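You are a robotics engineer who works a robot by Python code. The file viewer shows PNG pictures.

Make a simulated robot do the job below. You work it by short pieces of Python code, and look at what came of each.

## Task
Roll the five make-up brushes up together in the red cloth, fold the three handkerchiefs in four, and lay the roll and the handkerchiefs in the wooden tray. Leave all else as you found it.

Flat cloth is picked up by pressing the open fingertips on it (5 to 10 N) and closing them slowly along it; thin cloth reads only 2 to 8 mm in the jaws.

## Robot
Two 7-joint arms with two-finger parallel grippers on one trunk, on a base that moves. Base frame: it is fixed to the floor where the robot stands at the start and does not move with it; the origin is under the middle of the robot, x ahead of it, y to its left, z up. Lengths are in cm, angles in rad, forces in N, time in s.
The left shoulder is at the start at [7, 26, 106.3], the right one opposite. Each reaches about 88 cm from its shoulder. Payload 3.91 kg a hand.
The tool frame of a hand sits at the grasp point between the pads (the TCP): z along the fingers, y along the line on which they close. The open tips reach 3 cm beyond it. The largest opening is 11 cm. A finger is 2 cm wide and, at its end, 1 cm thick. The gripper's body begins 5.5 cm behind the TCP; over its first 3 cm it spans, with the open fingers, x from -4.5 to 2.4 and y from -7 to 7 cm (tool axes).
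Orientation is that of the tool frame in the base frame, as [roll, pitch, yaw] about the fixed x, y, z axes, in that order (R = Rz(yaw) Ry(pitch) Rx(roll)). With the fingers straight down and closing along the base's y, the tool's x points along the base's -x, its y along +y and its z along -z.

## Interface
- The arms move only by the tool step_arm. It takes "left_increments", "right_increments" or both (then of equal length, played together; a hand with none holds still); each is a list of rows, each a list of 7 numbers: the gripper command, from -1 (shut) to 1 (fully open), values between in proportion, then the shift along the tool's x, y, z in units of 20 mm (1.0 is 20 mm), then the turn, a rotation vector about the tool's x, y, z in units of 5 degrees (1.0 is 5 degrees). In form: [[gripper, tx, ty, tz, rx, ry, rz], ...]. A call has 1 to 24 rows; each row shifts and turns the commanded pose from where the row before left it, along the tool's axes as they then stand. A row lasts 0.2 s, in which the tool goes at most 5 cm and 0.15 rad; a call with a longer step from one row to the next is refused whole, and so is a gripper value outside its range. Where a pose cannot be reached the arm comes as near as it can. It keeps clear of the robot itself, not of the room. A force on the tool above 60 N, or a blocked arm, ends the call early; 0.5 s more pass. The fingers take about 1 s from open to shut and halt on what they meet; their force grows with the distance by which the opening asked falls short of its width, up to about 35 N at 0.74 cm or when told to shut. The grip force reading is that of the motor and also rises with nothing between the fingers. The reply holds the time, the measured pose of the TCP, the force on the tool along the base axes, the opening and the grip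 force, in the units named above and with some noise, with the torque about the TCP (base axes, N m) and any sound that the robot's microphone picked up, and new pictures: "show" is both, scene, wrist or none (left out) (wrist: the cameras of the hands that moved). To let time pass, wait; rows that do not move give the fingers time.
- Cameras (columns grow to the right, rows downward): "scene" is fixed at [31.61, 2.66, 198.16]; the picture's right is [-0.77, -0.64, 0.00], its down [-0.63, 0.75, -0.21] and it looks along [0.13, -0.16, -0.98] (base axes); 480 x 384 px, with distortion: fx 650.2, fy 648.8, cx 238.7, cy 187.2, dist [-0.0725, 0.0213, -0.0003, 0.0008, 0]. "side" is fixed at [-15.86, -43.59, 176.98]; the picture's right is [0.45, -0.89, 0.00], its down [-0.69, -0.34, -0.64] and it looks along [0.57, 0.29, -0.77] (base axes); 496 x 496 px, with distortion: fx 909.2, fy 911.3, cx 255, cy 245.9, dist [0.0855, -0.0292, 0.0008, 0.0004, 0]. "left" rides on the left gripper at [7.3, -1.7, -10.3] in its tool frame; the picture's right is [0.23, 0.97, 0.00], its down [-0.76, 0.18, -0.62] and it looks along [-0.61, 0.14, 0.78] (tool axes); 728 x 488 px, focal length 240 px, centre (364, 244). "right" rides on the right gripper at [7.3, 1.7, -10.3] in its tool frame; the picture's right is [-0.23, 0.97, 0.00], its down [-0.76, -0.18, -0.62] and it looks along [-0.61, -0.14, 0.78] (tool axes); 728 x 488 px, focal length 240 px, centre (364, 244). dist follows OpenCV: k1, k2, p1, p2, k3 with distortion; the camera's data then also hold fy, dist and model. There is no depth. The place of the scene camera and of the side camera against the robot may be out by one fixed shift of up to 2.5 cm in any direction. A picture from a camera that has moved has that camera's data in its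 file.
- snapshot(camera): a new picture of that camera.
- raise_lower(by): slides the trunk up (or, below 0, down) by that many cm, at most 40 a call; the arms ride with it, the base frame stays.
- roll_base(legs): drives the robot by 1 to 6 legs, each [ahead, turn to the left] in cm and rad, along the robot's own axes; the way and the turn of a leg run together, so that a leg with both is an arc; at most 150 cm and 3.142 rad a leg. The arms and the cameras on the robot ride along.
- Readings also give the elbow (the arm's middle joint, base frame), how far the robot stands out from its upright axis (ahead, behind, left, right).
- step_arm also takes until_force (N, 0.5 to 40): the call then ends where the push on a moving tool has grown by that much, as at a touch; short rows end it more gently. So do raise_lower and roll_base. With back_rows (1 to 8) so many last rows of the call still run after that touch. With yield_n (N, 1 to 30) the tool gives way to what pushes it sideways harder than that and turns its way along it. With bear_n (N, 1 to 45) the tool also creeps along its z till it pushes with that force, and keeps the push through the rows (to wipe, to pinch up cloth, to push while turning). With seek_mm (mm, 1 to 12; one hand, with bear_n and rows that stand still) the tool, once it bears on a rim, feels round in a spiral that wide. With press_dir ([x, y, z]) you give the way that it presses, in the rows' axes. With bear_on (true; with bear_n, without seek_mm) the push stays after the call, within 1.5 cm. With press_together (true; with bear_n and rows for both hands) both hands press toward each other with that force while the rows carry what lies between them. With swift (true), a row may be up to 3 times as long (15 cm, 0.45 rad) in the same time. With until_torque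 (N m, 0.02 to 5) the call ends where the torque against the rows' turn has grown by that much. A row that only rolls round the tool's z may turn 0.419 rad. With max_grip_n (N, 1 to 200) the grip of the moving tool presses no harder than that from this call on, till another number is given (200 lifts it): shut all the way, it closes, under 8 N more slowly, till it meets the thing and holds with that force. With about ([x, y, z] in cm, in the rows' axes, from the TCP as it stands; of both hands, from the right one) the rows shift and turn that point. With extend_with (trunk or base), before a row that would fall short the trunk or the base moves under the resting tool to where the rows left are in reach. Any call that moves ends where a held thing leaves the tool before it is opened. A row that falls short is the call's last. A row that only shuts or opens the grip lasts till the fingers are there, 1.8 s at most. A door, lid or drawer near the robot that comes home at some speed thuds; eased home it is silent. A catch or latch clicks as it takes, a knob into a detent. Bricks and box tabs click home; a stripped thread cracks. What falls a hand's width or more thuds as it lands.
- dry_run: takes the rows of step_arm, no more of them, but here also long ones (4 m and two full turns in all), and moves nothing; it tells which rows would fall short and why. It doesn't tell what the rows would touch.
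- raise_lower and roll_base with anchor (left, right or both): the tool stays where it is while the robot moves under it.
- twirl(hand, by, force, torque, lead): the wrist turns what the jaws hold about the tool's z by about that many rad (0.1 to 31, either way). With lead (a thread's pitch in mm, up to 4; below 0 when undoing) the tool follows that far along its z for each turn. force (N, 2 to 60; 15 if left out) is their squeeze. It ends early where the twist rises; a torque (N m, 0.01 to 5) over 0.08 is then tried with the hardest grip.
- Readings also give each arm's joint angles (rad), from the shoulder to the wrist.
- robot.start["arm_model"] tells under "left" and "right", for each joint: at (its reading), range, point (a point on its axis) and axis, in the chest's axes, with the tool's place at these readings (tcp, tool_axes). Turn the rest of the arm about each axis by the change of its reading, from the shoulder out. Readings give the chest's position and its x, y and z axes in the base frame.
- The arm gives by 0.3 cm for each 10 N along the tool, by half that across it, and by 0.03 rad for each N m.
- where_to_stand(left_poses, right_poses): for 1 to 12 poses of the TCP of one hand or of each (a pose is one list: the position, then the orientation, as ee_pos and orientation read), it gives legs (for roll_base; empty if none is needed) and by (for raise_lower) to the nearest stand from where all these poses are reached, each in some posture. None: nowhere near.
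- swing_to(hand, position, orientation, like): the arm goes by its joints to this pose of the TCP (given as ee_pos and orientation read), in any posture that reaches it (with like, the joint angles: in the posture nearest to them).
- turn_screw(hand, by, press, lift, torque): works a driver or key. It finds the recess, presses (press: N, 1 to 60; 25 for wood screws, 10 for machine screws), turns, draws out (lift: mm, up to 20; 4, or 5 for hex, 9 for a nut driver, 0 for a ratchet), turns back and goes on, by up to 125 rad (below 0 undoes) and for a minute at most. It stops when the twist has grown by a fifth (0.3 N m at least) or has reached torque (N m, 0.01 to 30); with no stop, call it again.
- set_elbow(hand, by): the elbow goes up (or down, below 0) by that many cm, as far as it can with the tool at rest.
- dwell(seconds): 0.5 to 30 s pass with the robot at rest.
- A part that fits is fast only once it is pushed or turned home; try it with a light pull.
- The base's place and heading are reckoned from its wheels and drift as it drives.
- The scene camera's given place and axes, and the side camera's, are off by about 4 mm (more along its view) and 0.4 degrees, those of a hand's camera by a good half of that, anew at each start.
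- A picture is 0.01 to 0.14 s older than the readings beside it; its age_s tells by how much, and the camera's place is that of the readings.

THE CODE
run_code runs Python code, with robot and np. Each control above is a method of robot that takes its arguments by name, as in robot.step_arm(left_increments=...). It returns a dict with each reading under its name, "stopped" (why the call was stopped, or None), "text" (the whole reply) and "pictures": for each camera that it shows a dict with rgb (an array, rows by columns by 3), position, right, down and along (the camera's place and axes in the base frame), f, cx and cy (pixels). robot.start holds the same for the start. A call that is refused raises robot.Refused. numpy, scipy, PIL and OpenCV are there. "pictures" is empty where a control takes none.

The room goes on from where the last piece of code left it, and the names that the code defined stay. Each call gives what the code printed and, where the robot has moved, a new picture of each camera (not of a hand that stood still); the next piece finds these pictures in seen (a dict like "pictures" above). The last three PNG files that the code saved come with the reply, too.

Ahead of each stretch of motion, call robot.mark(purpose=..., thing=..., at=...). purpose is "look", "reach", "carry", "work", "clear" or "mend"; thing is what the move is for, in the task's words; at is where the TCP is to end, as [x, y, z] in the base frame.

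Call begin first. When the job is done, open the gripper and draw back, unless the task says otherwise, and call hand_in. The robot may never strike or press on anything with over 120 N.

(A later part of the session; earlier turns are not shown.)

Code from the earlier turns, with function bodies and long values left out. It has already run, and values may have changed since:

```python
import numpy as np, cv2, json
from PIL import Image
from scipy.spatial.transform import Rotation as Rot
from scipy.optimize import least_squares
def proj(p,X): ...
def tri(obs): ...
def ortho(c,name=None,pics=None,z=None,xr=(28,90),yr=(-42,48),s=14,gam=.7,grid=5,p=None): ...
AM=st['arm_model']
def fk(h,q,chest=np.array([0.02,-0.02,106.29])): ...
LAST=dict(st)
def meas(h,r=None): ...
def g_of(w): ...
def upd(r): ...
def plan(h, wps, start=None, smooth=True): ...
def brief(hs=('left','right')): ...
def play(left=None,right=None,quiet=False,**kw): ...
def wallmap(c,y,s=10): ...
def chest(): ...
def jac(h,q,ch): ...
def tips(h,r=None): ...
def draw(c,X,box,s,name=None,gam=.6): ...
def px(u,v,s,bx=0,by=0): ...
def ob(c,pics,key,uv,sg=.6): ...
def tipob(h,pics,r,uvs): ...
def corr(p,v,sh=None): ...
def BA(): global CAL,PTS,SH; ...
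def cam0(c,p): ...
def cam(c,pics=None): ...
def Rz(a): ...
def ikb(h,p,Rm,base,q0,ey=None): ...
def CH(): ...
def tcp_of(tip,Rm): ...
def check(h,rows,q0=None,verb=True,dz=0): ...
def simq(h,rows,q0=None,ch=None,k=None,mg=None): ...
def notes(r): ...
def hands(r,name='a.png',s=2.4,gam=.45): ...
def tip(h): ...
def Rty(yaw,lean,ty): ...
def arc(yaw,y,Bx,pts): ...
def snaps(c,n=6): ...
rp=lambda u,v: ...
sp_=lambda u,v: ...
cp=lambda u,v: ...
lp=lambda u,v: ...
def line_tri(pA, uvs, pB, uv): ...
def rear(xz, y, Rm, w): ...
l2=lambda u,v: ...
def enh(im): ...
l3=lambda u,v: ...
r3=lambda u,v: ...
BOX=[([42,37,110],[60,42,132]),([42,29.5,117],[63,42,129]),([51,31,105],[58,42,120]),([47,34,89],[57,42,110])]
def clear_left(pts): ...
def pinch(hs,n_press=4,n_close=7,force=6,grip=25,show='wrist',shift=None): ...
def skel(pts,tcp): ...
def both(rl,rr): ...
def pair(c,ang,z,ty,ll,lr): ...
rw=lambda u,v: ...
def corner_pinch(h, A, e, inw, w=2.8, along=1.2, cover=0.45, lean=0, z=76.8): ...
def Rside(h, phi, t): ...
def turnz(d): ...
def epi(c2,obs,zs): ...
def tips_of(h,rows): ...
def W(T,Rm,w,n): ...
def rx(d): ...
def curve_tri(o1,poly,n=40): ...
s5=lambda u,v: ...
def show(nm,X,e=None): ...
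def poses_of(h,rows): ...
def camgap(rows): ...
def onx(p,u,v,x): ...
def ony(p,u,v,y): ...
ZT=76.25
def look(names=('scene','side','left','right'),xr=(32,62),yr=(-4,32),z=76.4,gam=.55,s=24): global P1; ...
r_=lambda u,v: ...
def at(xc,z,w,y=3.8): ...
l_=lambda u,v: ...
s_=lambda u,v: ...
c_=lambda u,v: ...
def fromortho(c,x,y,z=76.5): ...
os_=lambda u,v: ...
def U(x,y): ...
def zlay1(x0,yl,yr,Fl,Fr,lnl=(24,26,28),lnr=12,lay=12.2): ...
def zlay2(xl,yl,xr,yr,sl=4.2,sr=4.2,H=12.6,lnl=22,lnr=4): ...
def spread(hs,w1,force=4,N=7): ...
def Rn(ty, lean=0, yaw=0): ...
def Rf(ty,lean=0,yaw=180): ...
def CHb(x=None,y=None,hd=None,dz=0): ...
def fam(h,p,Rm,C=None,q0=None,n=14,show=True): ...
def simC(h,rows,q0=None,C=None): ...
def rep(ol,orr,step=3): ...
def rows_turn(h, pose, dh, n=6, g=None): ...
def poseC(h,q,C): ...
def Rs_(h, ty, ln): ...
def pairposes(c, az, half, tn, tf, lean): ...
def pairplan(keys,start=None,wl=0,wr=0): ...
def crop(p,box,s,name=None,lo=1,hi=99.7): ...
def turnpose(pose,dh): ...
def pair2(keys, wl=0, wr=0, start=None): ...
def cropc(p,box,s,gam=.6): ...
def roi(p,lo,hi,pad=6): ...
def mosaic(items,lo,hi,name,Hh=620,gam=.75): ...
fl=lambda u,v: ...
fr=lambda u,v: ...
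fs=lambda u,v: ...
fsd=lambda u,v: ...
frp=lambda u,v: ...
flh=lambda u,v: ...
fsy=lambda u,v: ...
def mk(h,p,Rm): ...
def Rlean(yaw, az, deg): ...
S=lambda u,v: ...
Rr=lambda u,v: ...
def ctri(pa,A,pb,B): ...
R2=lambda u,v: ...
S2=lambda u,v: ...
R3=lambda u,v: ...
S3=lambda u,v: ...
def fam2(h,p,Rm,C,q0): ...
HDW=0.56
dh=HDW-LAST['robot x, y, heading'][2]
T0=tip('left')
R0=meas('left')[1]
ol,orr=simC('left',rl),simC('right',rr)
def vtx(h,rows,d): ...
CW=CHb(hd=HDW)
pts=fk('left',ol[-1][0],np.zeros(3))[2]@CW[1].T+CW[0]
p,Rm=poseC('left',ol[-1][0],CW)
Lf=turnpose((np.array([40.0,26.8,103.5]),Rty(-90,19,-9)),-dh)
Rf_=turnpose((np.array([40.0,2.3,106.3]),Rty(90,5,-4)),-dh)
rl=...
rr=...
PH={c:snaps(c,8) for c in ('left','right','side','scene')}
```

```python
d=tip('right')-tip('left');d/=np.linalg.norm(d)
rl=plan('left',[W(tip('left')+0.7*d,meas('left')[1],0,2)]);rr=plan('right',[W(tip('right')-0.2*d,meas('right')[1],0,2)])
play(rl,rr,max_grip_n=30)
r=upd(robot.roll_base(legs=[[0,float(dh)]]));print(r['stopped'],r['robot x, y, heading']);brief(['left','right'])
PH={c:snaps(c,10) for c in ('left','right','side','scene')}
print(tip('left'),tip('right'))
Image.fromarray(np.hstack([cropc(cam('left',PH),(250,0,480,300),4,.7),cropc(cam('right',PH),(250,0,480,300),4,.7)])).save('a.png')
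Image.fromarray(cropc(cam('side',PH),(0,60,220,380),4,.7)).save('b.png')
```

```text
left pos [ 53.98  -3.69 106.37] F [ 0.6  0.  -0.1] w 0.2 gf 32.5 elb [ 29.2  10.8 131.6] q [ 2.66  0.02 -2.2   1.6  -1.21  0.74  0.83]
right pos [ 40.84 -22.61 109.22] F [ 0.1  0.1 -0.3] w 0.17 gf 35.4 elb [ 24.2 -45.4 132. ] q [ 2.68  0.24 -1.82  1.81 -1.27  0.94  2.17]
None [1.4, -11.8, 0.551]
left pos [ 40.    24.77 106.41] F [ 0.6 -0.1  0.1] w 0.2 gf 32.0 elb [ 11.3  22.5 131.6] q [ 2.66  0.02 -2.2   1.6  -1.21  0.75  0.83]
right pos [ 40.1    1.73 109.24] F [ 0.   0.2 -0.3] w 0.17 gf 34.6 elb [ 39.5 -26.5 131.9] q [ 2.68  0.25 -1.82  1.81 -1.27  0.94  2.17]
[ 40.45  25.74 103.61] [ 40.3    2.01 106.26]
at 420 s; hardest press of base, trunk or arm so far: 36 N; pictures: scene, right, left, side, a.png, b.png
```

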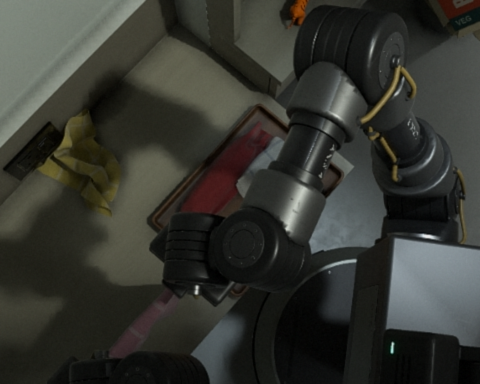

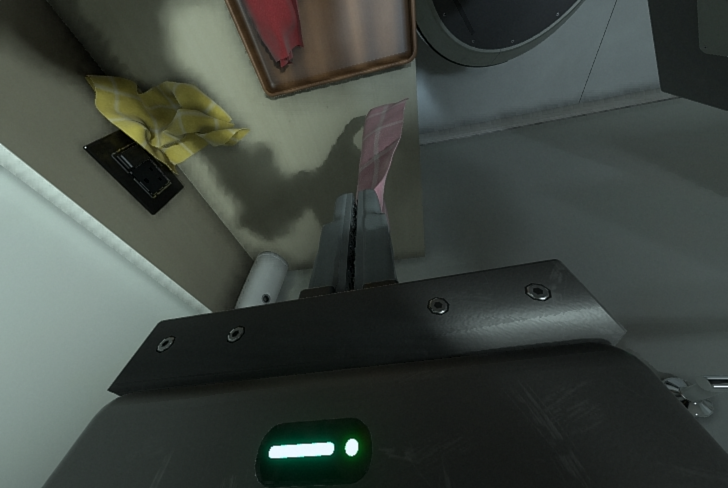

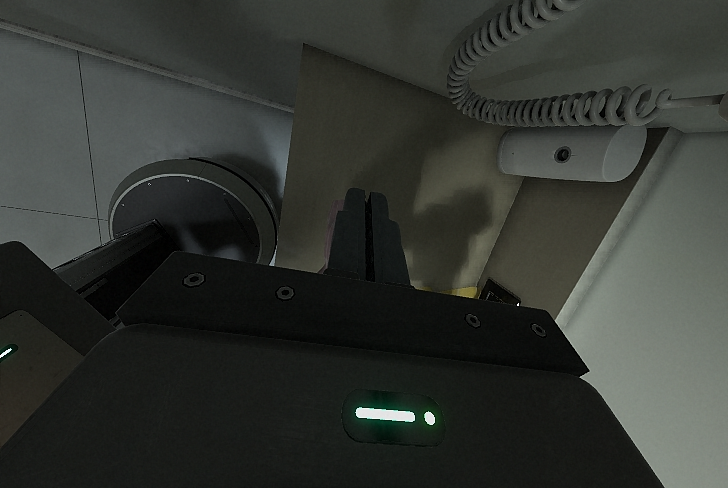

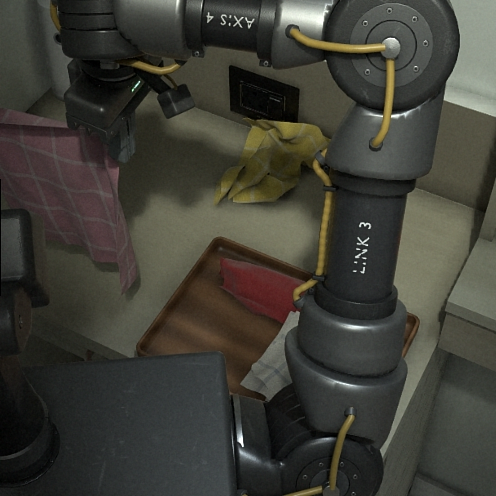

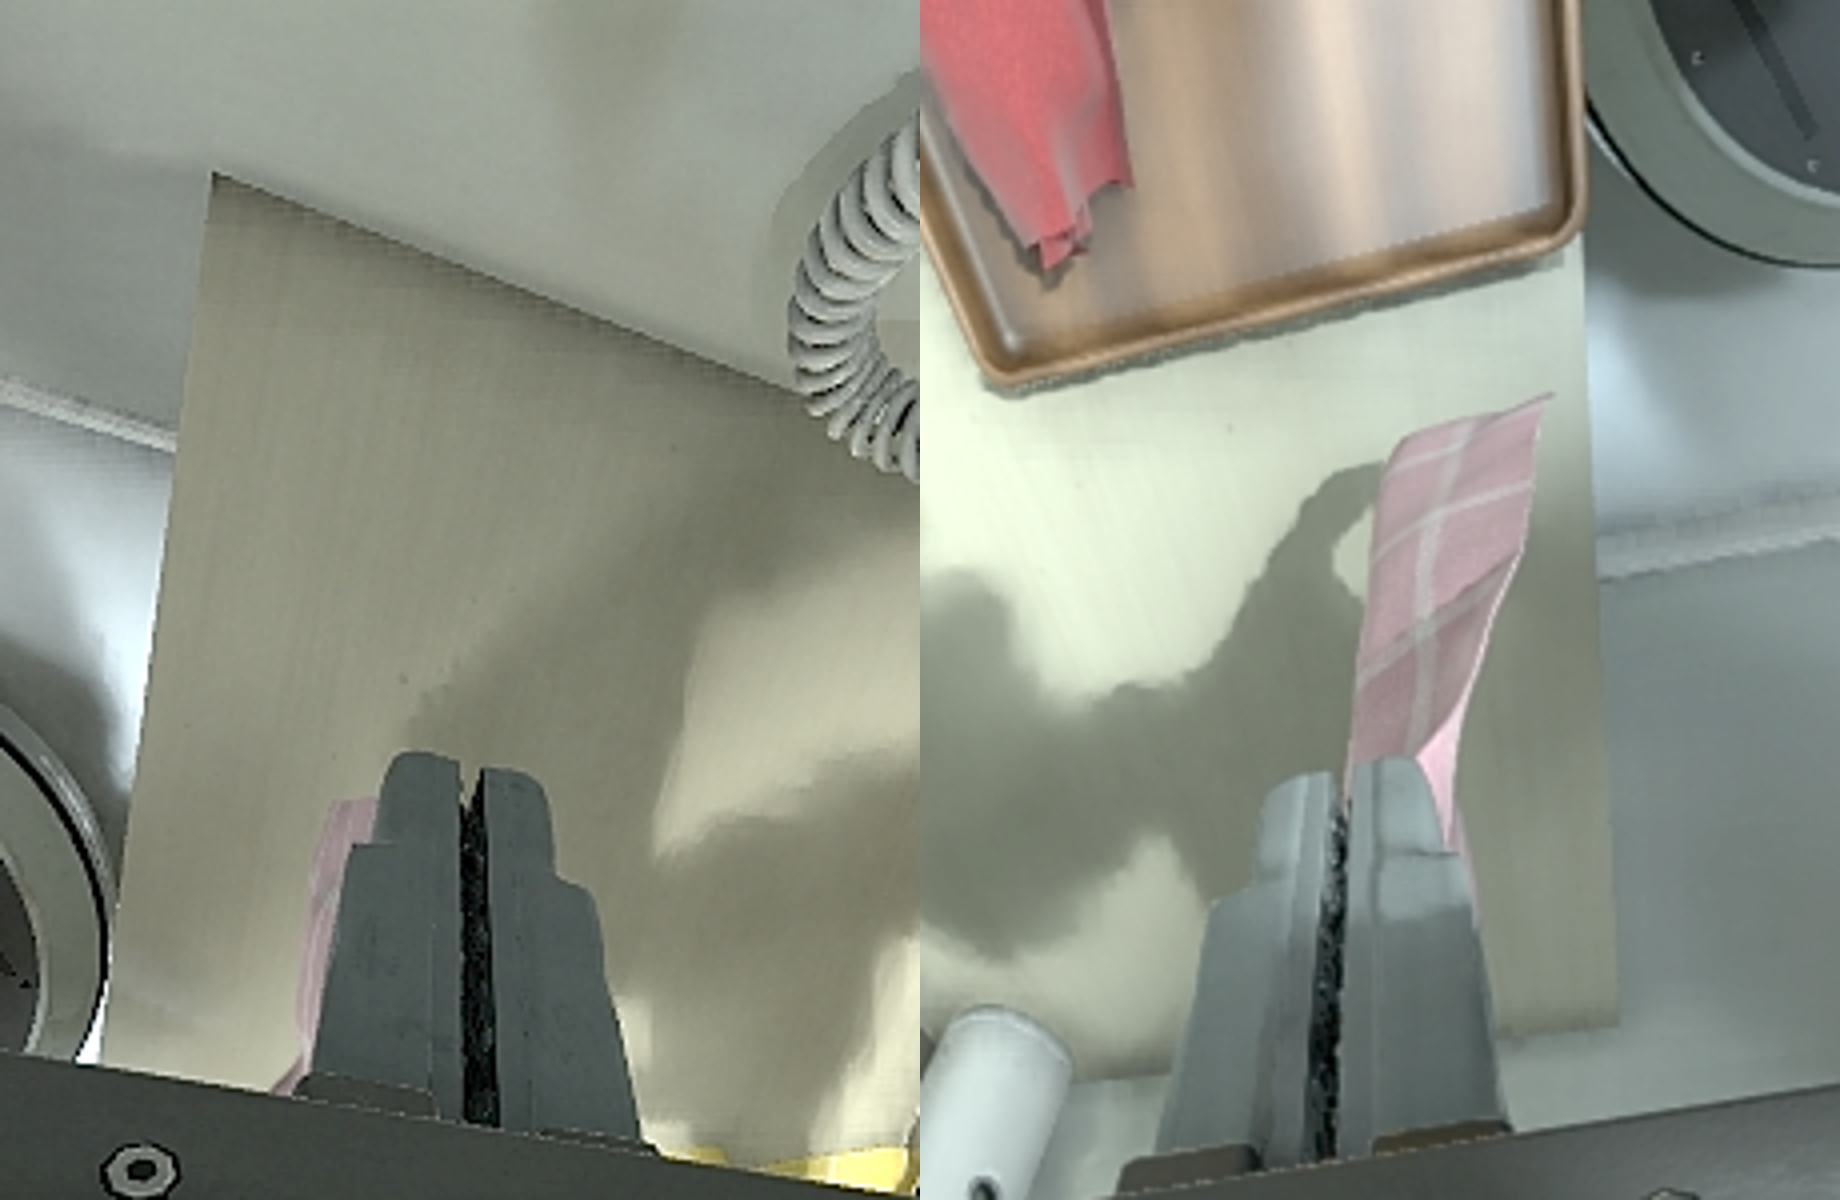

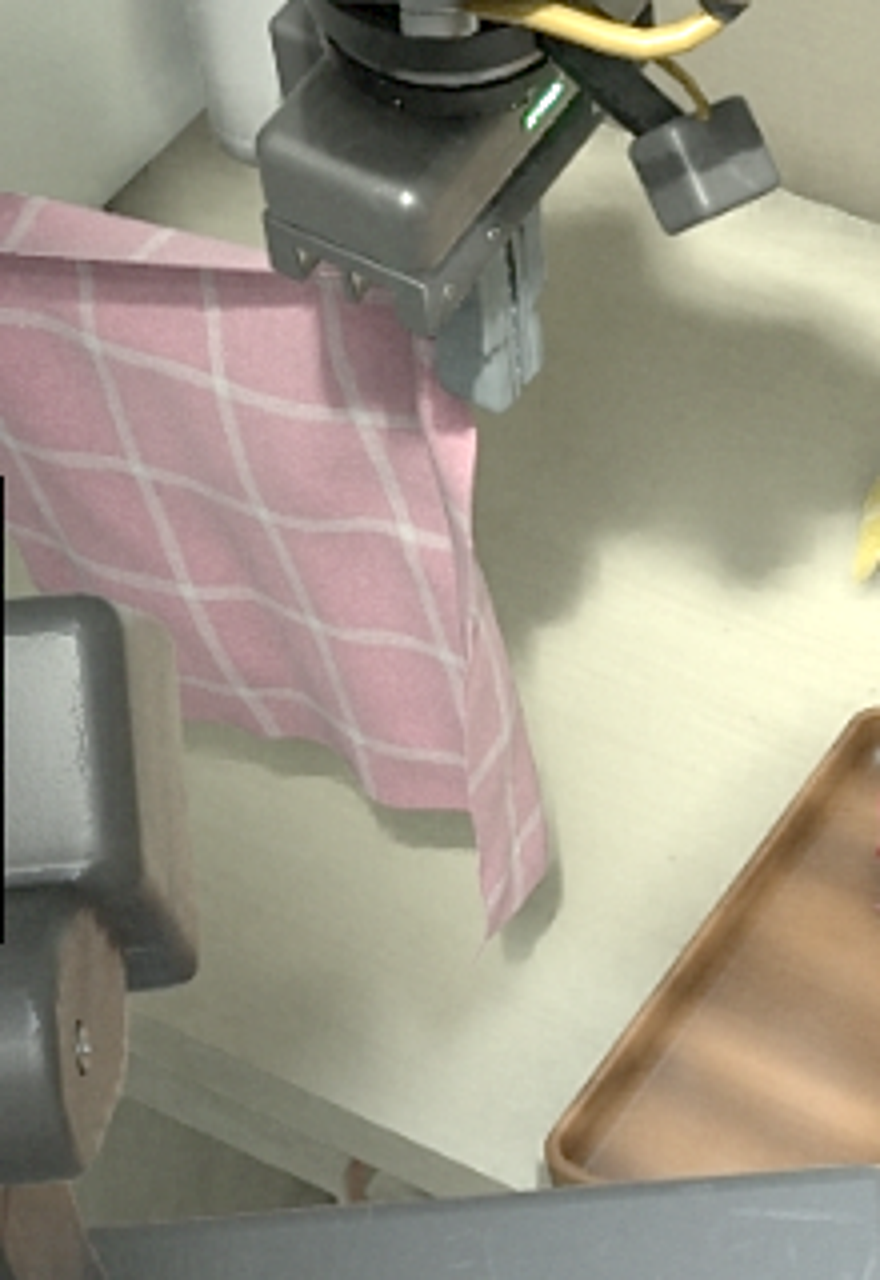

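```python
sd,rc,lc=cam('side',PH),cam('right',PH),cam('left',PH)
S=lambda u,v:(sd,u/4,60+v/4);Rr=lambda u,v:(rc,250+(u-920)/4,v/4)
print('right fingertip in side',proj(sd,tip('right')[None])*4-[0,240])
print('corner',tri([S(478,958),Rr(1553,395)]));print('fold bottom',tri([S(550,870),Rr(1400,440)]))
print('stripe crossing low',tri([S(517,850),Rr(1452,447)]),'mid',tri([S(508,735),Rr(1432,520)]))
for u,v in((468,808),(380,805),(325,745),(275,737),(185,718)): print([np.round(onx(sd,u/4,60+v/4,x),1) for x in(39,40.4,42)])
o=ortho('right',None,PH,z=78.4,xr=(30,58),yr=(-8,8),s=30,grid=1);Image.fromarray(o).save('a.png')
```

```text
right fingertip in side [[498.3  388.89]]
corner (array([35.63,  2.58, 85.24]), [0.09, 0.09])
fold bottom (array([40.52,  3.11, 83.77]), [0.09, 0.09])
stripe crossing low (array([38.76,  2.83, 86.98]), [0.12, 0.12]) mid (array([39.4 ,  2.99, 91.84]), [0.06, 0.06])
[array([39. ,  4.8, 87.8]), array([40.4,  6. , 85.5]), array([42. ,  7.4, 83. ])]
[array([39. ,  8.4, 85.9]), array([40.4,  9.7, 83.7]), array([42. , 11.1, 81.1])]
[array([39. , 10.1, 88. ]), array([40.4, 11.4, 85.8]), array([42. , 12.9, 83.3])]
[array([39. , 12.1, 87.3]), array([40.4, 13.5, 85.1]), array([42. , 15.1, 82.6])]
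[array([39. , 15.8, 86.4]), array([40.4, 17.3, 84.1]), array([42. , 18.9, 81.5])]
at 420 s; hardest press of base, trunk or arm so far: 36 N; pictures: a.png
```

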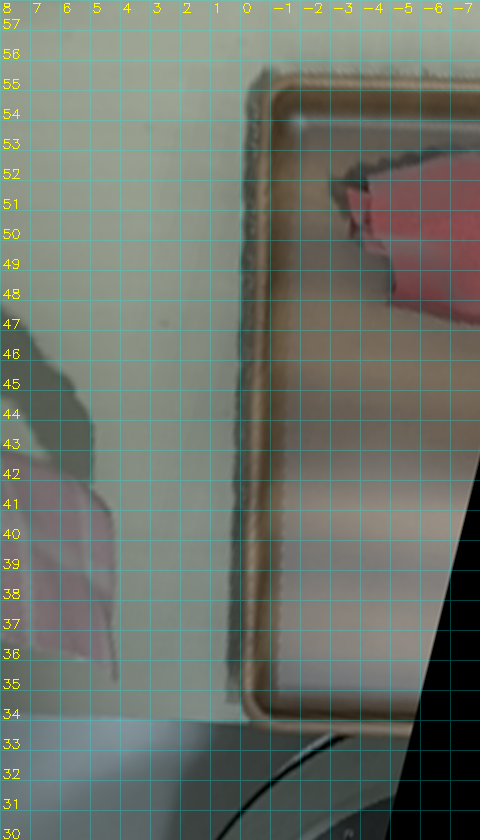

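```python
TL,TR=tip('left'),tip('right')
rl=plan('left',[W(TL+[-0.3,0.6,-2.5],Rty(-90,19,-9),0,5)]);rr=plan('right',[W(TR+[-0.2,0.08,-2.5],Rty(90,2,-4),0,5)])
if both(rl,rr): play(rl,rr,max_grip_n=30)
PH={c:snaps(c,10) for c in ('right','side')}
print(tip('left'),tip('right'))
Image.fromarray(np.hstack([cropc(cam('side',PH),(0,70,220,370),4,.7),cropc(cam('right',PH),(250,0,480,300),4,.7)])).save('a.png')
```

```text
left: end elbow [ 11.81  24.29 130.8 ] q [ 2.62  0.05 -2.17  1.67 -1.2   0.68  0.89] err 0.00 elbow ymax/xmax 24.3/11.8 gaps wall/dryer [10.61  4.54]
right: end elbow [ 39.48 -24.94 131.72] q [ 2.66  0.21 -1.86  1.85 -1.23  0.93  2.2 ] err 0.00 elbow ymax/xmax -24.9/39.5
arm-arm min 14.4 end 14.4
dry: every row is in reach
left pos [ 39.77  25.35 103.89] F [ 0.6 -0.6  0.4] w 0.2 gf 32.6 elb [ 11.8  24.2 130.8] q [ 2.62  0.05 -2.18  1.67 -1.2   0.68  0.89]
right pos [ 39.88   1.99 106.68] F [-0.2  1.3 -0.6] w 0.17 gf 35.2 elb [ 40.1 -24.8 131.3] q [ 2.63  0.22 -1.82  1.85 -1.27  0.91  2.2 ]
[ 40.22  26.32 101.09] [ 40.09   2.1  103.69]
at 422 s; hardest press of base, trunk or arm so far: 36 N; pictures: scene, right, left, side, a.png
```

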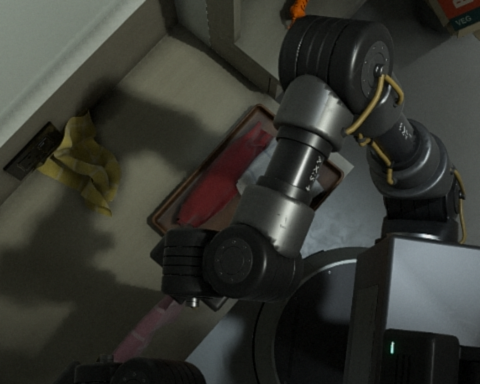

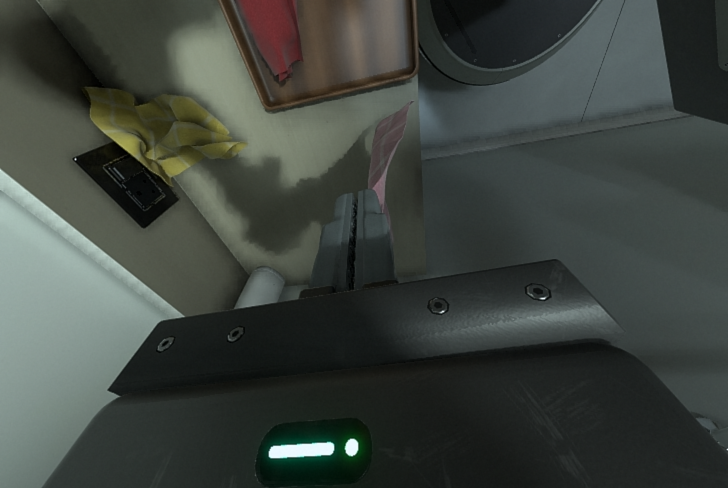

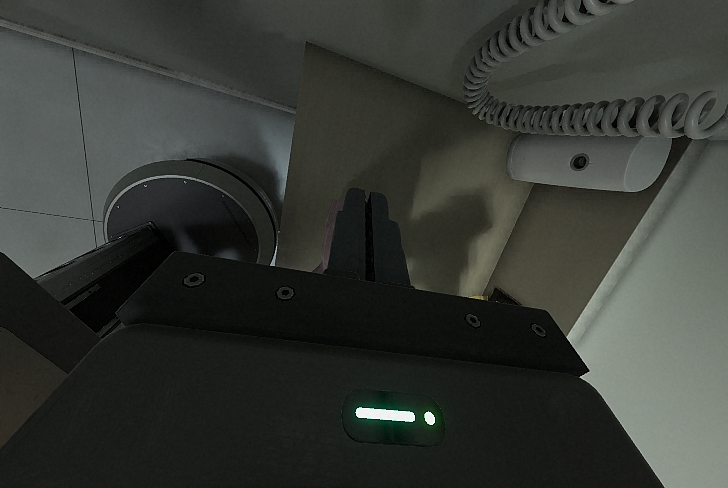

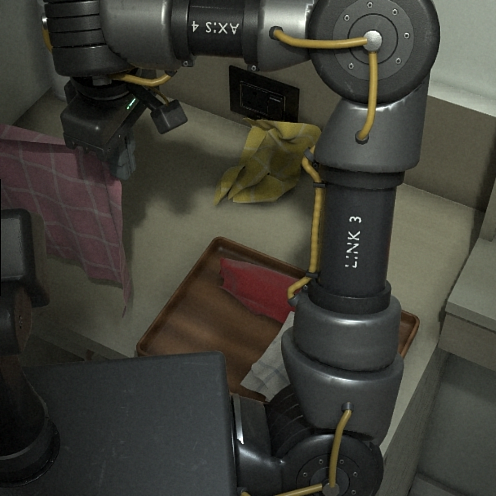

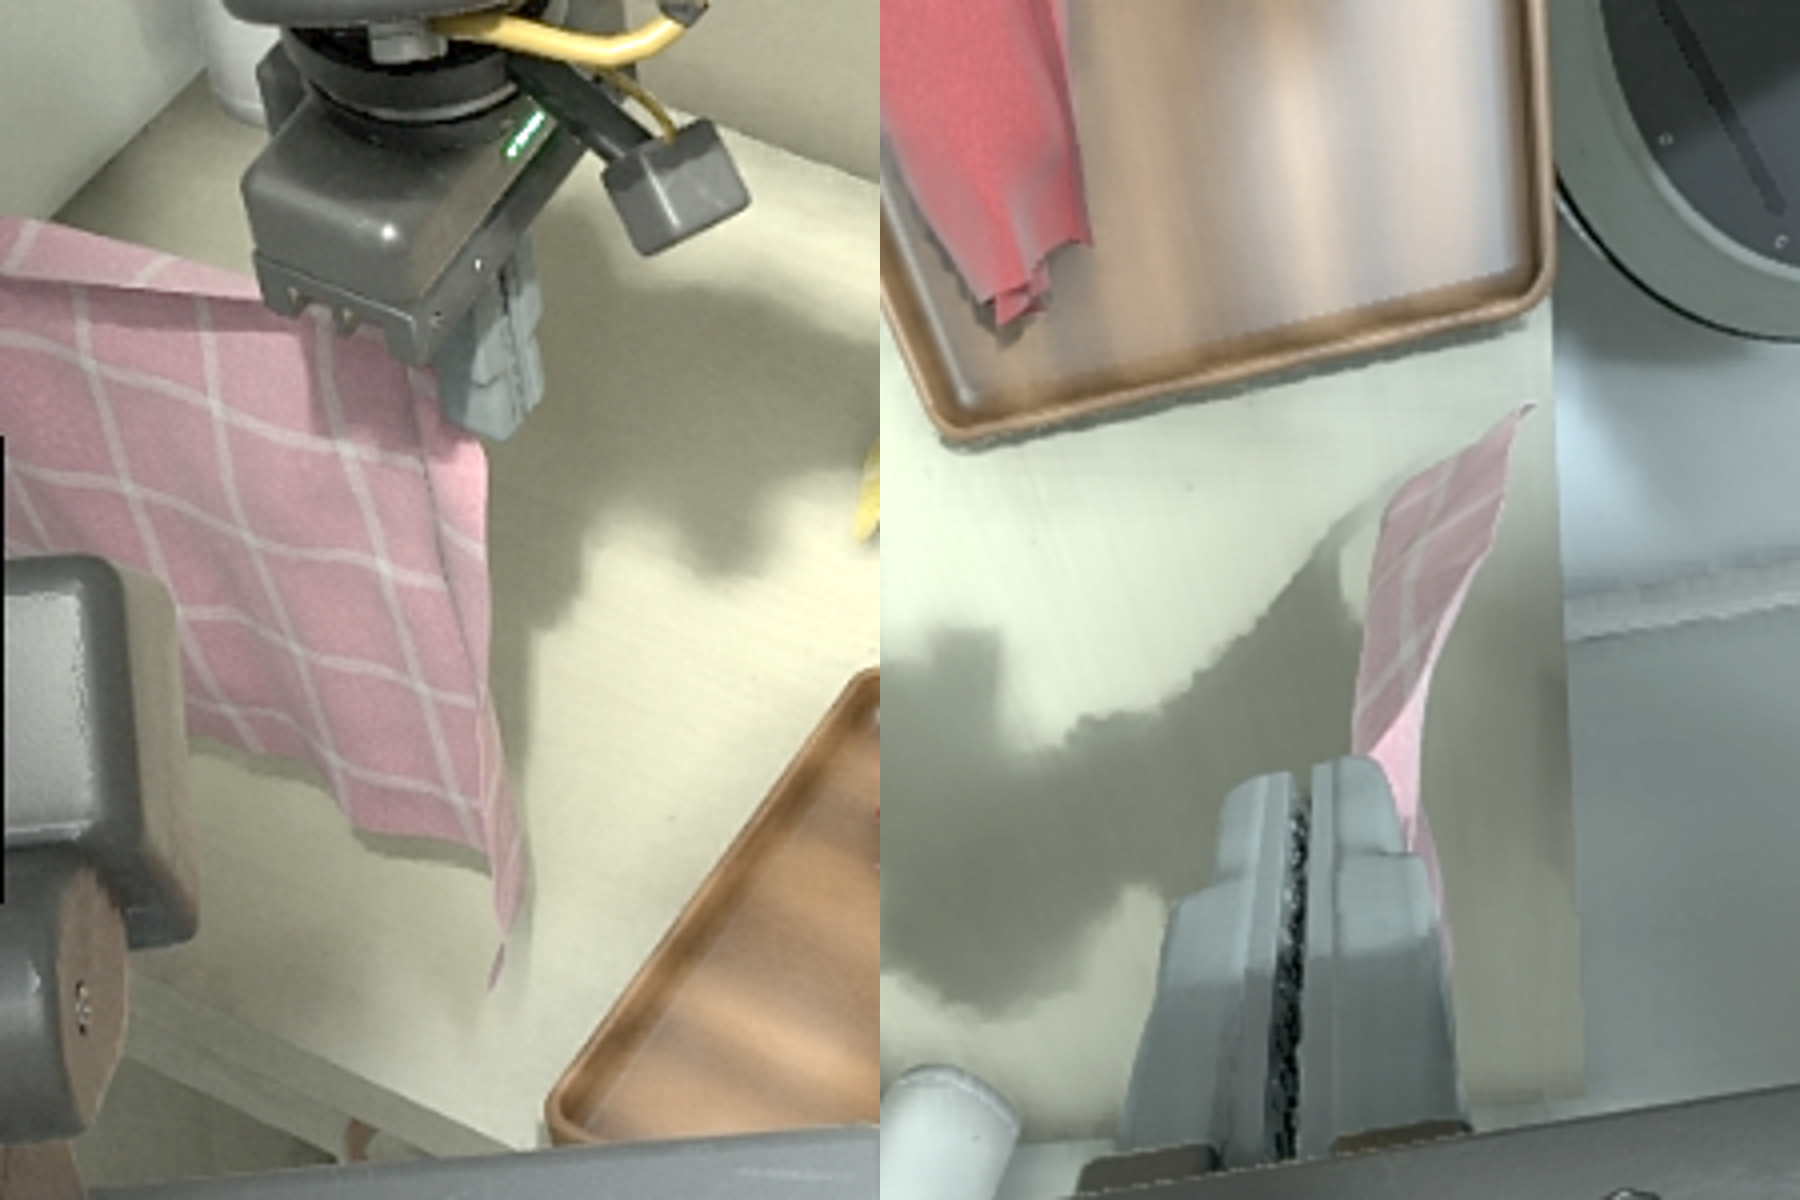

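```python
sd,rc=cam('side',PH),cam('right',PH)
S=lambda u,v:(sd,u/4,70+v/4);Rr=lambda u,v:(rc,250+(u-880)/4,v/4)
print('tip in side',proj(sd,tip('right')[None])*4-[0,280], 'seen about (505,425)')
for lab,pts in(('row D',[(92,365),(220,415),(352,452),(420,468)]),('row C',[(127,490),(248,540),(385,570)]),('row B',[(180,612),(297,655),(420,690)]),('row A',[(235,712),(333,762),(453,797)]),('bottom',[(262,750),(352,828),(478,848)]),('hem',[(0,275),(80,284),(203,293),(320,303)]),('ridge',[(0,215),(35,220),(170,253)])):
    print(lab,[np.round(onx(sd,u/4,70+v/4,40.1),1).tolist() for u,v in pts])
print('corner',tri([S(490,995),Rr(1535,403)]));print('fold bottom',tri([S(525,880),Rr(1395,490)]))
for a in((1508,450),(1495,545),(1440,650),(1422,720),(1418,800)): print('edge',curve_tri(Rr(*a),[S(*x) for x in[(490,995),(500,930),(485,800),(480,690),(445,570),(425,480),(415,370)]]))
Image.fromarray(cropc(sd,(70,130,160,240),11,.7)).save('a.png')
```

```text
tip in side [[502.07 418.21]] seen about (505,425)
row D [[40.1, 17.1, 99.1], [40.1, 12.5, 99.0], [40.1, 7.8, 99.7], [40.1, 5.4, 100.1]]
row C [[40.1, 17.2, 93.6], [40.1, 12.7, 93.4], [40.1, 7.5, 94.6]]
row B [[40.1, 16.4, 88.2], [40.1, 11.8, 88.4], [40.1, 7.1, 89.2]]
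row A [[40.1, 15.1, 83.8], [40.1, 11.4, 83.2], [40.1, 6.6, 84.0]]
bottom [[40.1, 14.4, 82.2], [40.1, 11.2, 79.7], [40.1, 6.0, 81.7]]
hem [[40.1, 19.8, 101.6], [40.1, 16.7, 102.6], [40.1, 12.0, 104.2], [40.1, 7.8, 105.7]]
ridge [[40.1, 19.0, 104.3], [40.1, 17.7, 104.7], [40.1, 12.9, 105.4]]
corner (array([34.84,  1.97, 82.47]), [0.14, 0.14])
fold bottom (array([39.49,  3.57, 82.03]), [0.15, 0.15])
edge (array([35.97,  2.13, 85.73]), np.float64(0.0))
edge (array([36.77,  2.13, 93.29]), np.float64(0.0))
edge (array([38.25,  3.34, 95.54]), np.float64(0.01))
edge (array([38.78,  4.02, 97.27]), np.float64(0.0))
edge (array([ 38.9 ,   4.21, 100.14]), np.float64(0.01))
at 422 s; hardest press of base, trunk or arm so far: 36 N; pictures: a.png
```

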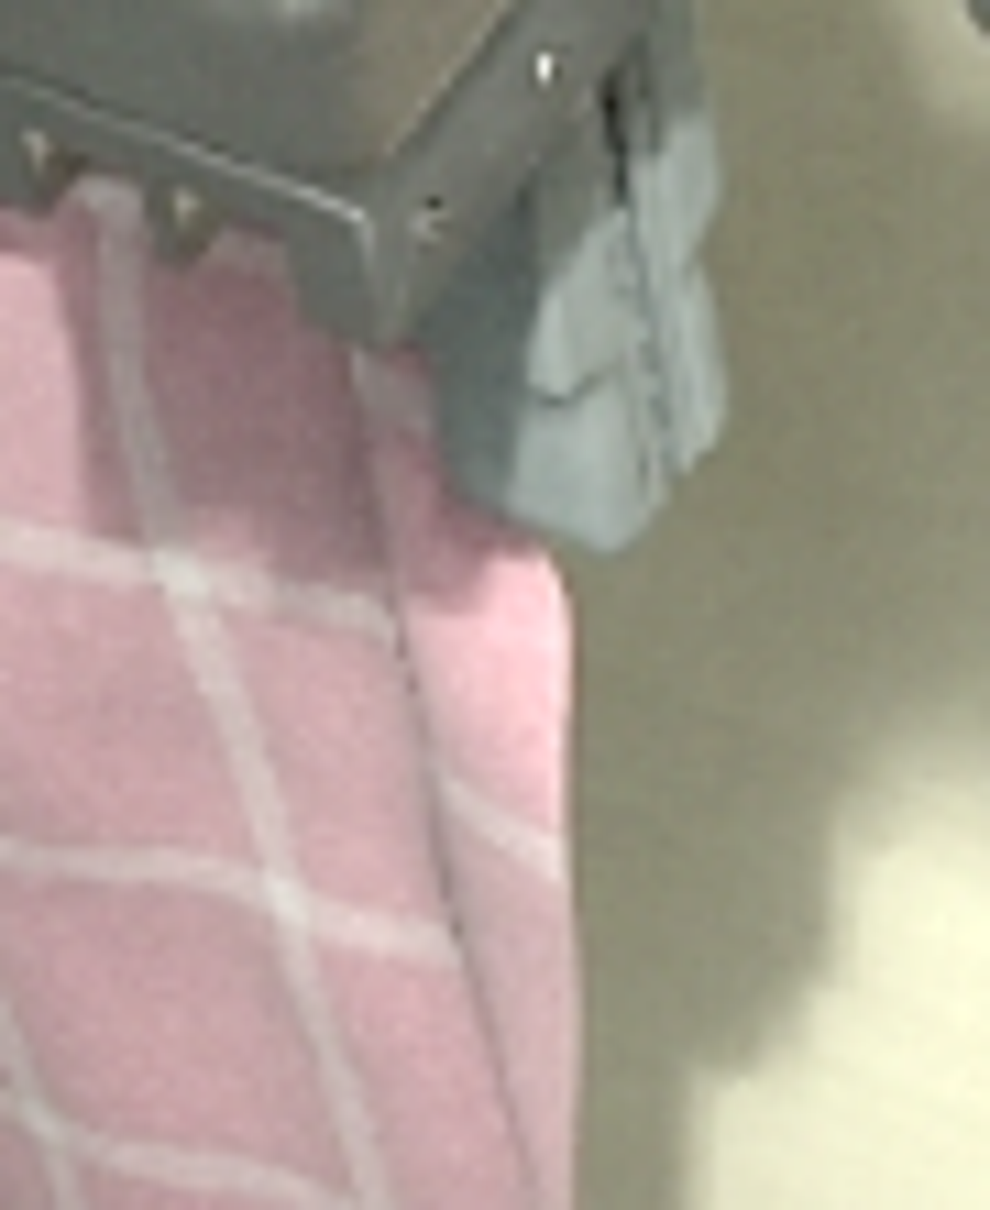

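```python
yl,yr=27.4,3.3;Fl,Fr=20.4,21.0;x0=35.8
pts=[(-1.3,0.8,5,-9,-3),(2.0,-0.9,3,-8,-2),(5.5,-3.2,3,-8,0),(13.2,-11.0,6,-7,5),(19.0,-18.4,7,-8,12)]
rl=plan('left',[W((x0+dx,yl,ZT+Fl+dz),Rty(-90,ln,tl_),0,n) for (dx,dz,n,tl_,tr_),ln in zip(pts,(19,19,21,23,22))])
rr=plan('right',[W((x0+dx,yr,ZT+Fr+dz),Rty(90,3,tr_),0,n) for dx,dz,n,tl_,tr_ in pts])
ok=both(rl,rr);camgap(rl);rep(simC('left',rl),simC('right',rr),4)
print(np.round(np.linalg.norm(vtx('left',rl,1.9)-vtx('right',rr,1.3),axis=1),1),np.linalg.norm(tip('left')-1.9*meas('left')[1][:,2]-tip('right')+1.3*meas('right')[1][:,2]))
```

```text
left: end elbow [ 28.69  22.85 111.66] q [ 1.98 -0.22 -2.24  1.11 -1.23  0.32  0.77] err 0.00 elbow ymax/xmax 28.7/28.7 gaps wall/dryer [6.23 4.76]
right: end elbow [ 54.69 -21.68 114.71] q [ 2.07  0.34 -2.14  1.64 -1.02  0.62  1.88] err 0.00 elbow ymax/xmax -21.7/54.7
arm-arm min 14.5 end 15.9
dry: every row is in reach
left camera: gap to dryer 1.8, ymax 30.0, zmin 92.9
0 [ 2.62  0.07 -2.17  1.7  -1.2   0.66  0.91] [ 11.  25. 131.] 0.0 | [ 2.63  0.22 -1.81  1.87 -1.24  0.91  2.24] [ 40. -25. 131.] 0.0 14.5
4 [ 2.62  0.2  -2.12  1.97 -1.18  0.56  1.07] [  9.  29. 131.] 0.0 | [ 2.53  0.19 -1.69  2.05 -1.13  0.78  2.55] [ 42. -22. 130.] 0.0 15.7
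8 [ 2.53  0.1  -2.16  1.83 -1.17  0.53  1.02] [ 13.  27. 129.] 0.0 | [ 2.47  0.24 -1.78  2.02 -1.13  0.73  2.43] [ 45. -23. 128.] 0.0 15.3
12 [ 2.41 -0.02 -2.21  1.66 -1.16  0.47  0.98] [ 19.  25. 126.] 0.0 | [ 2.37  0.29 -1.89  1.97 -1.12  0.66  2.28] [ 48. -23. 125.] 0.0 14.8
16 [ 2.23 -0.13 -2.25  1.45 -1.19  0.42  0.92] [ 24.  24. 120.] 0.0 | [ 2.24  0.33 -2.01  1.87 -1.08  0.59  2.12] [ 51. -23. 121.] 0.0 14.5
20 [ 2.06 -0.2  -2.26  1.22 -1.21  0.36  0.82] [ 28.  23. 114.] 0.0 | [ 2.12  0.34 -2.11  1.72 -1.04  0.59  1.95] [ 54. -22. 116.] 0.0 15.3
23 [ 1.98 -0.22 -2.24  1.11 -1.23  0.32  0.77] [ 29.  23. 112.] 0.0 | [ 2.07  0.34 -2.14  1.64 -1.02  0.62  1.88] [ 55. -22. 115.] 0.0 15.9
[23.7 23.7 23.6 23.6 23.6 23.6 23.6 23.6 23.5 23.5 23.5 23.5 23.5 23.4 23.4 23.4 23.4 23.4 23.4 23.4 23.5 23.5 23.5 23.5] 23.74646734908161
at 422 s; hardest press of base, trunk or arm so far: 36 N; pictures: scene, side
```

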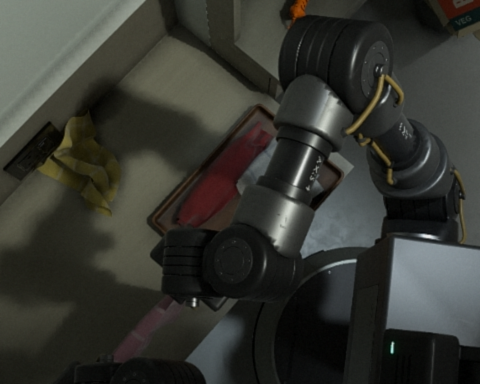

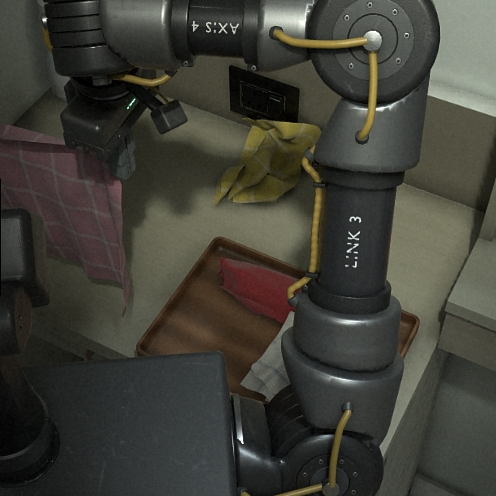

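```python
robot.mark(purpose='work',thing='pink handkerchief (laying it out flat)',at=[54.4,26.3,81])
play(rl,rr,max_grip_n=30)
look(xr=(32,62),yr=(-3,31),s=24)
```

```text
left pos [54.38 26.38 80.99] F [0.5 0.1 0. ] w 0.2 gf 32.6 elb [ 28.6  22.7 111.9] q [ 1.99 -0.23 -2.27  1.12 -1.21  0.33  0.78]
right pos [55.4   3.02 81.74] F [-0.2  0.3 -0.6] w 0.17 gf 35.4 elb [ 55.  -21.8 114.1] q [ 2.05  0.35 -2.11  1.63 -1.07  0.61  1.86]
at 427 s; hardest press of base, trunk or arm so far: 36 N; pictures: scene, right, left, side, g1.png, g2.png, g3.png
```

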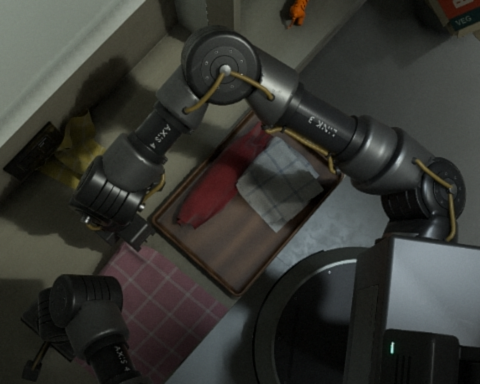

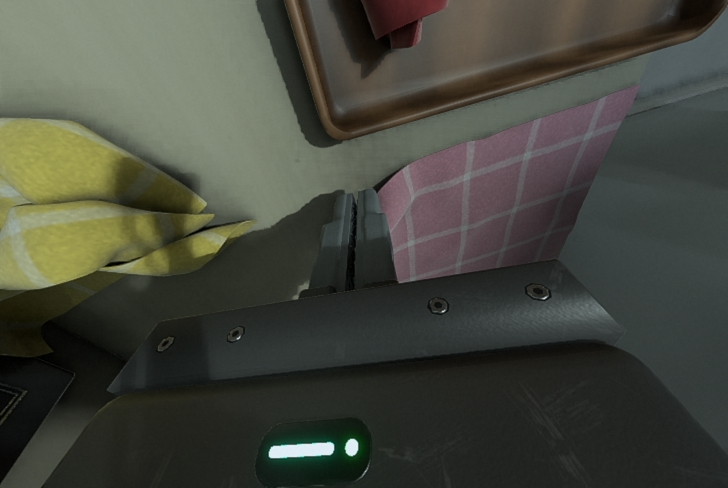

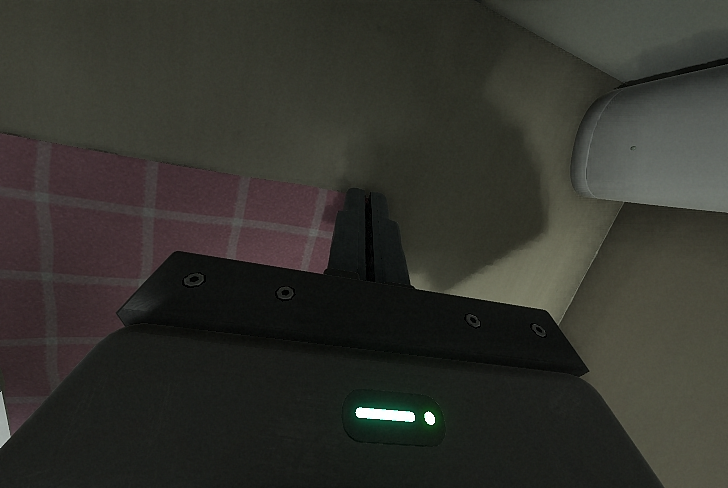

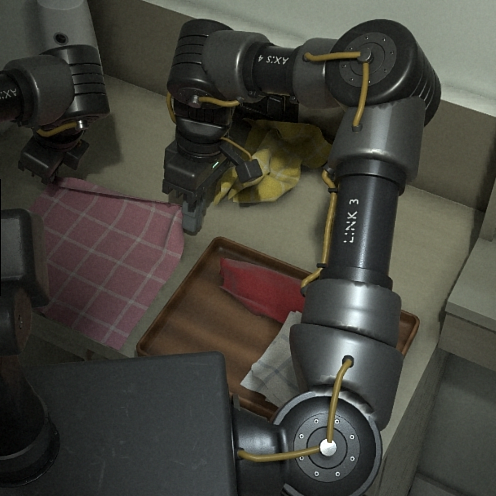

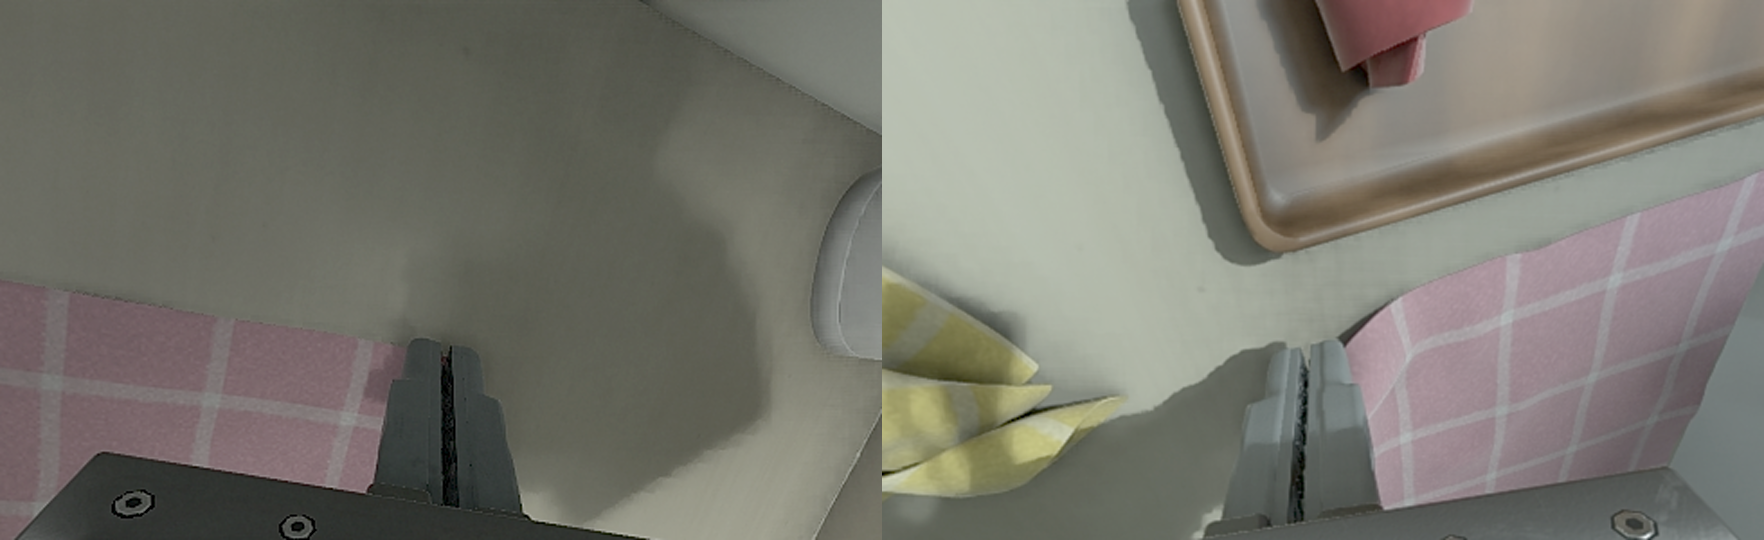

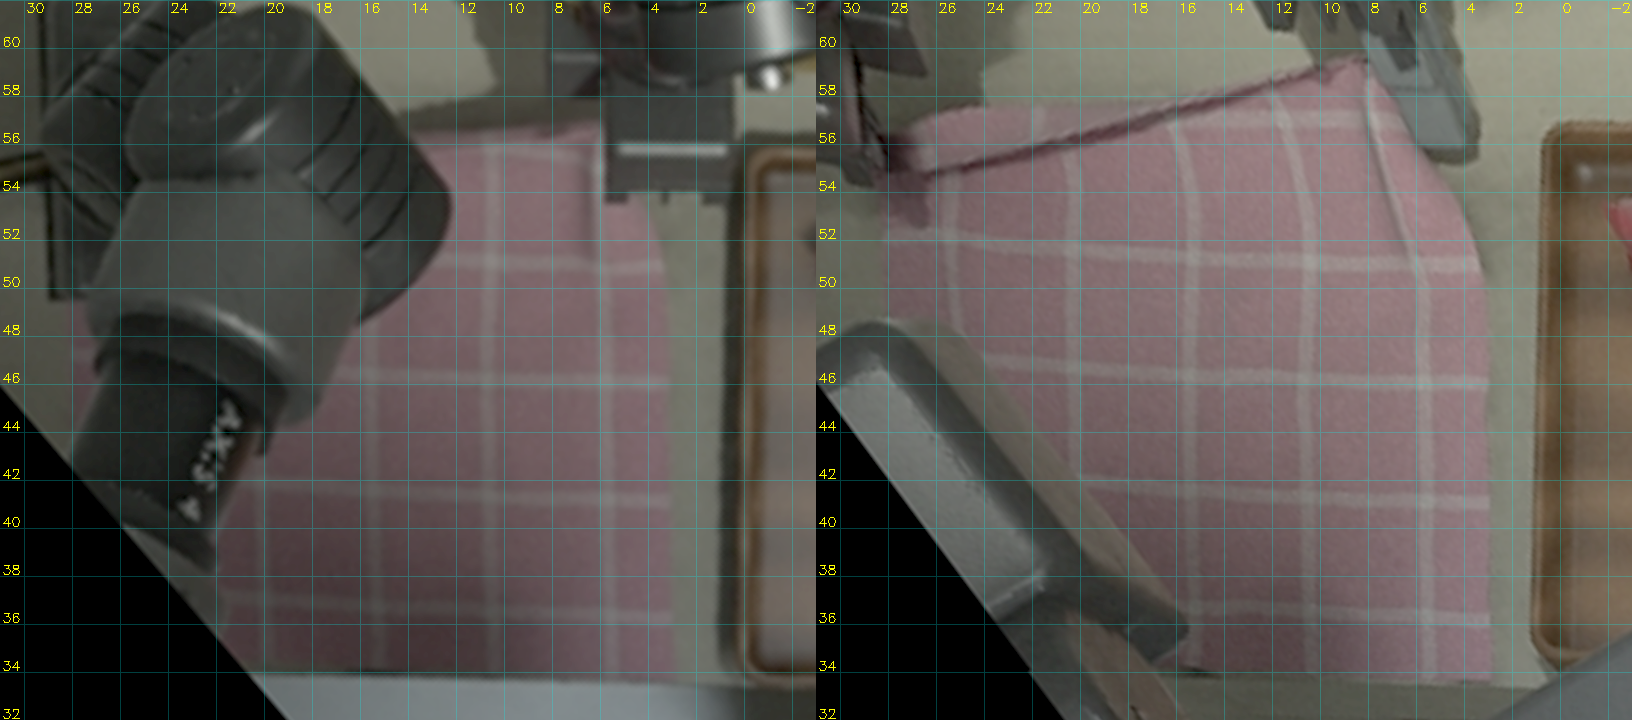

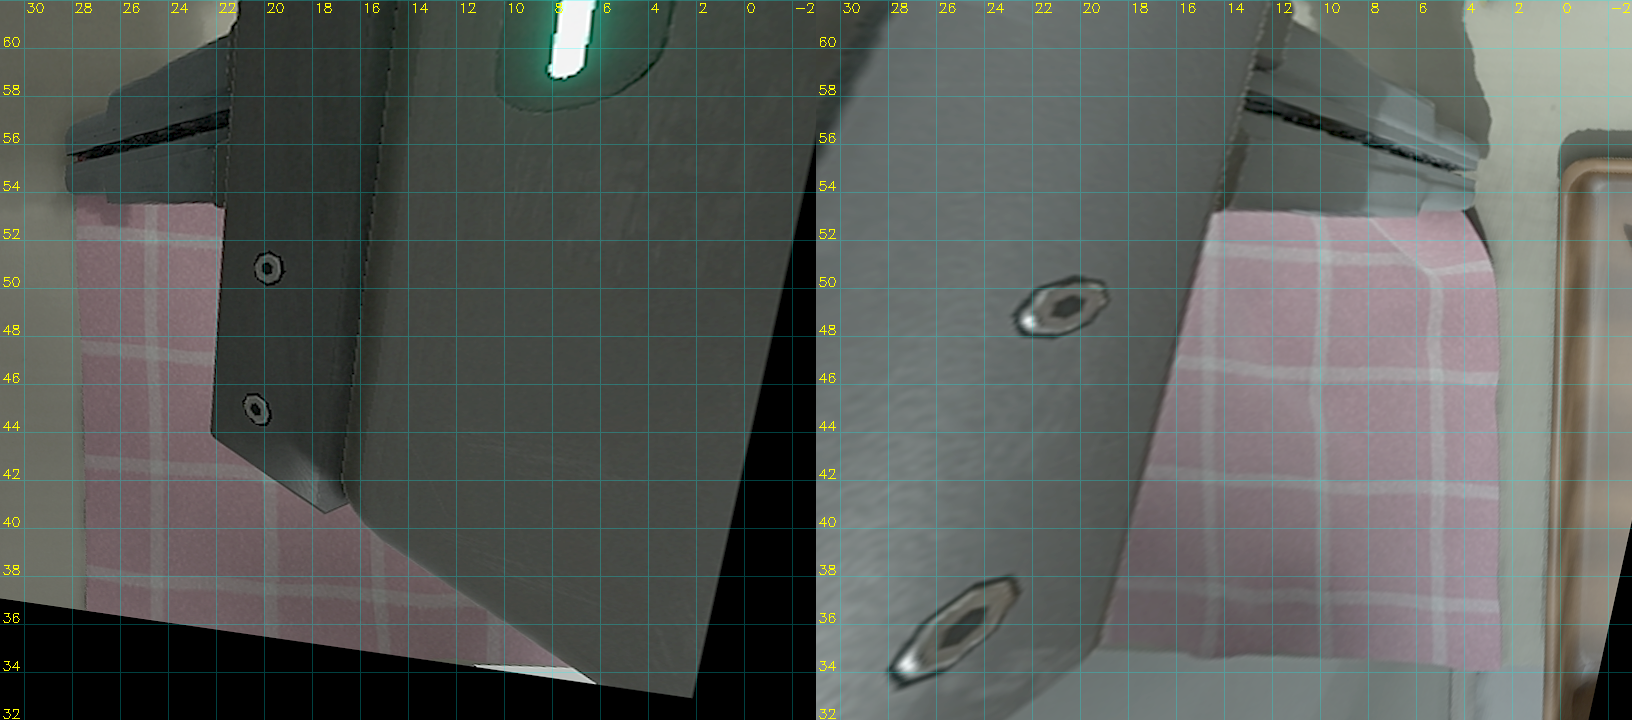

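```python
PH={c:snaps(c,14) for c in ('left','right','side','scene')}
Image.fromarray(np.hstack([cropc(cam('side',PH),(120,170,220,280),9,.7),cropc(cam('right',PH),(330,130,440,295),6,.9)])).save('a.png')
Image.fromarray(np.hstack([cropc(cam('side',PH),(20,140,130,240),9,.7),cropc(cam('left',PH),(290,160,420,310),6,.7)])).save('b.png')
print(tip('left'),tip('right'))
```

```text
[54.77 27.51 78.24] [54.77  3.16 78.81]
at 427 s; hardest press of base, trunk or arm so far: 36 N; pictures: a.png, b.png
```

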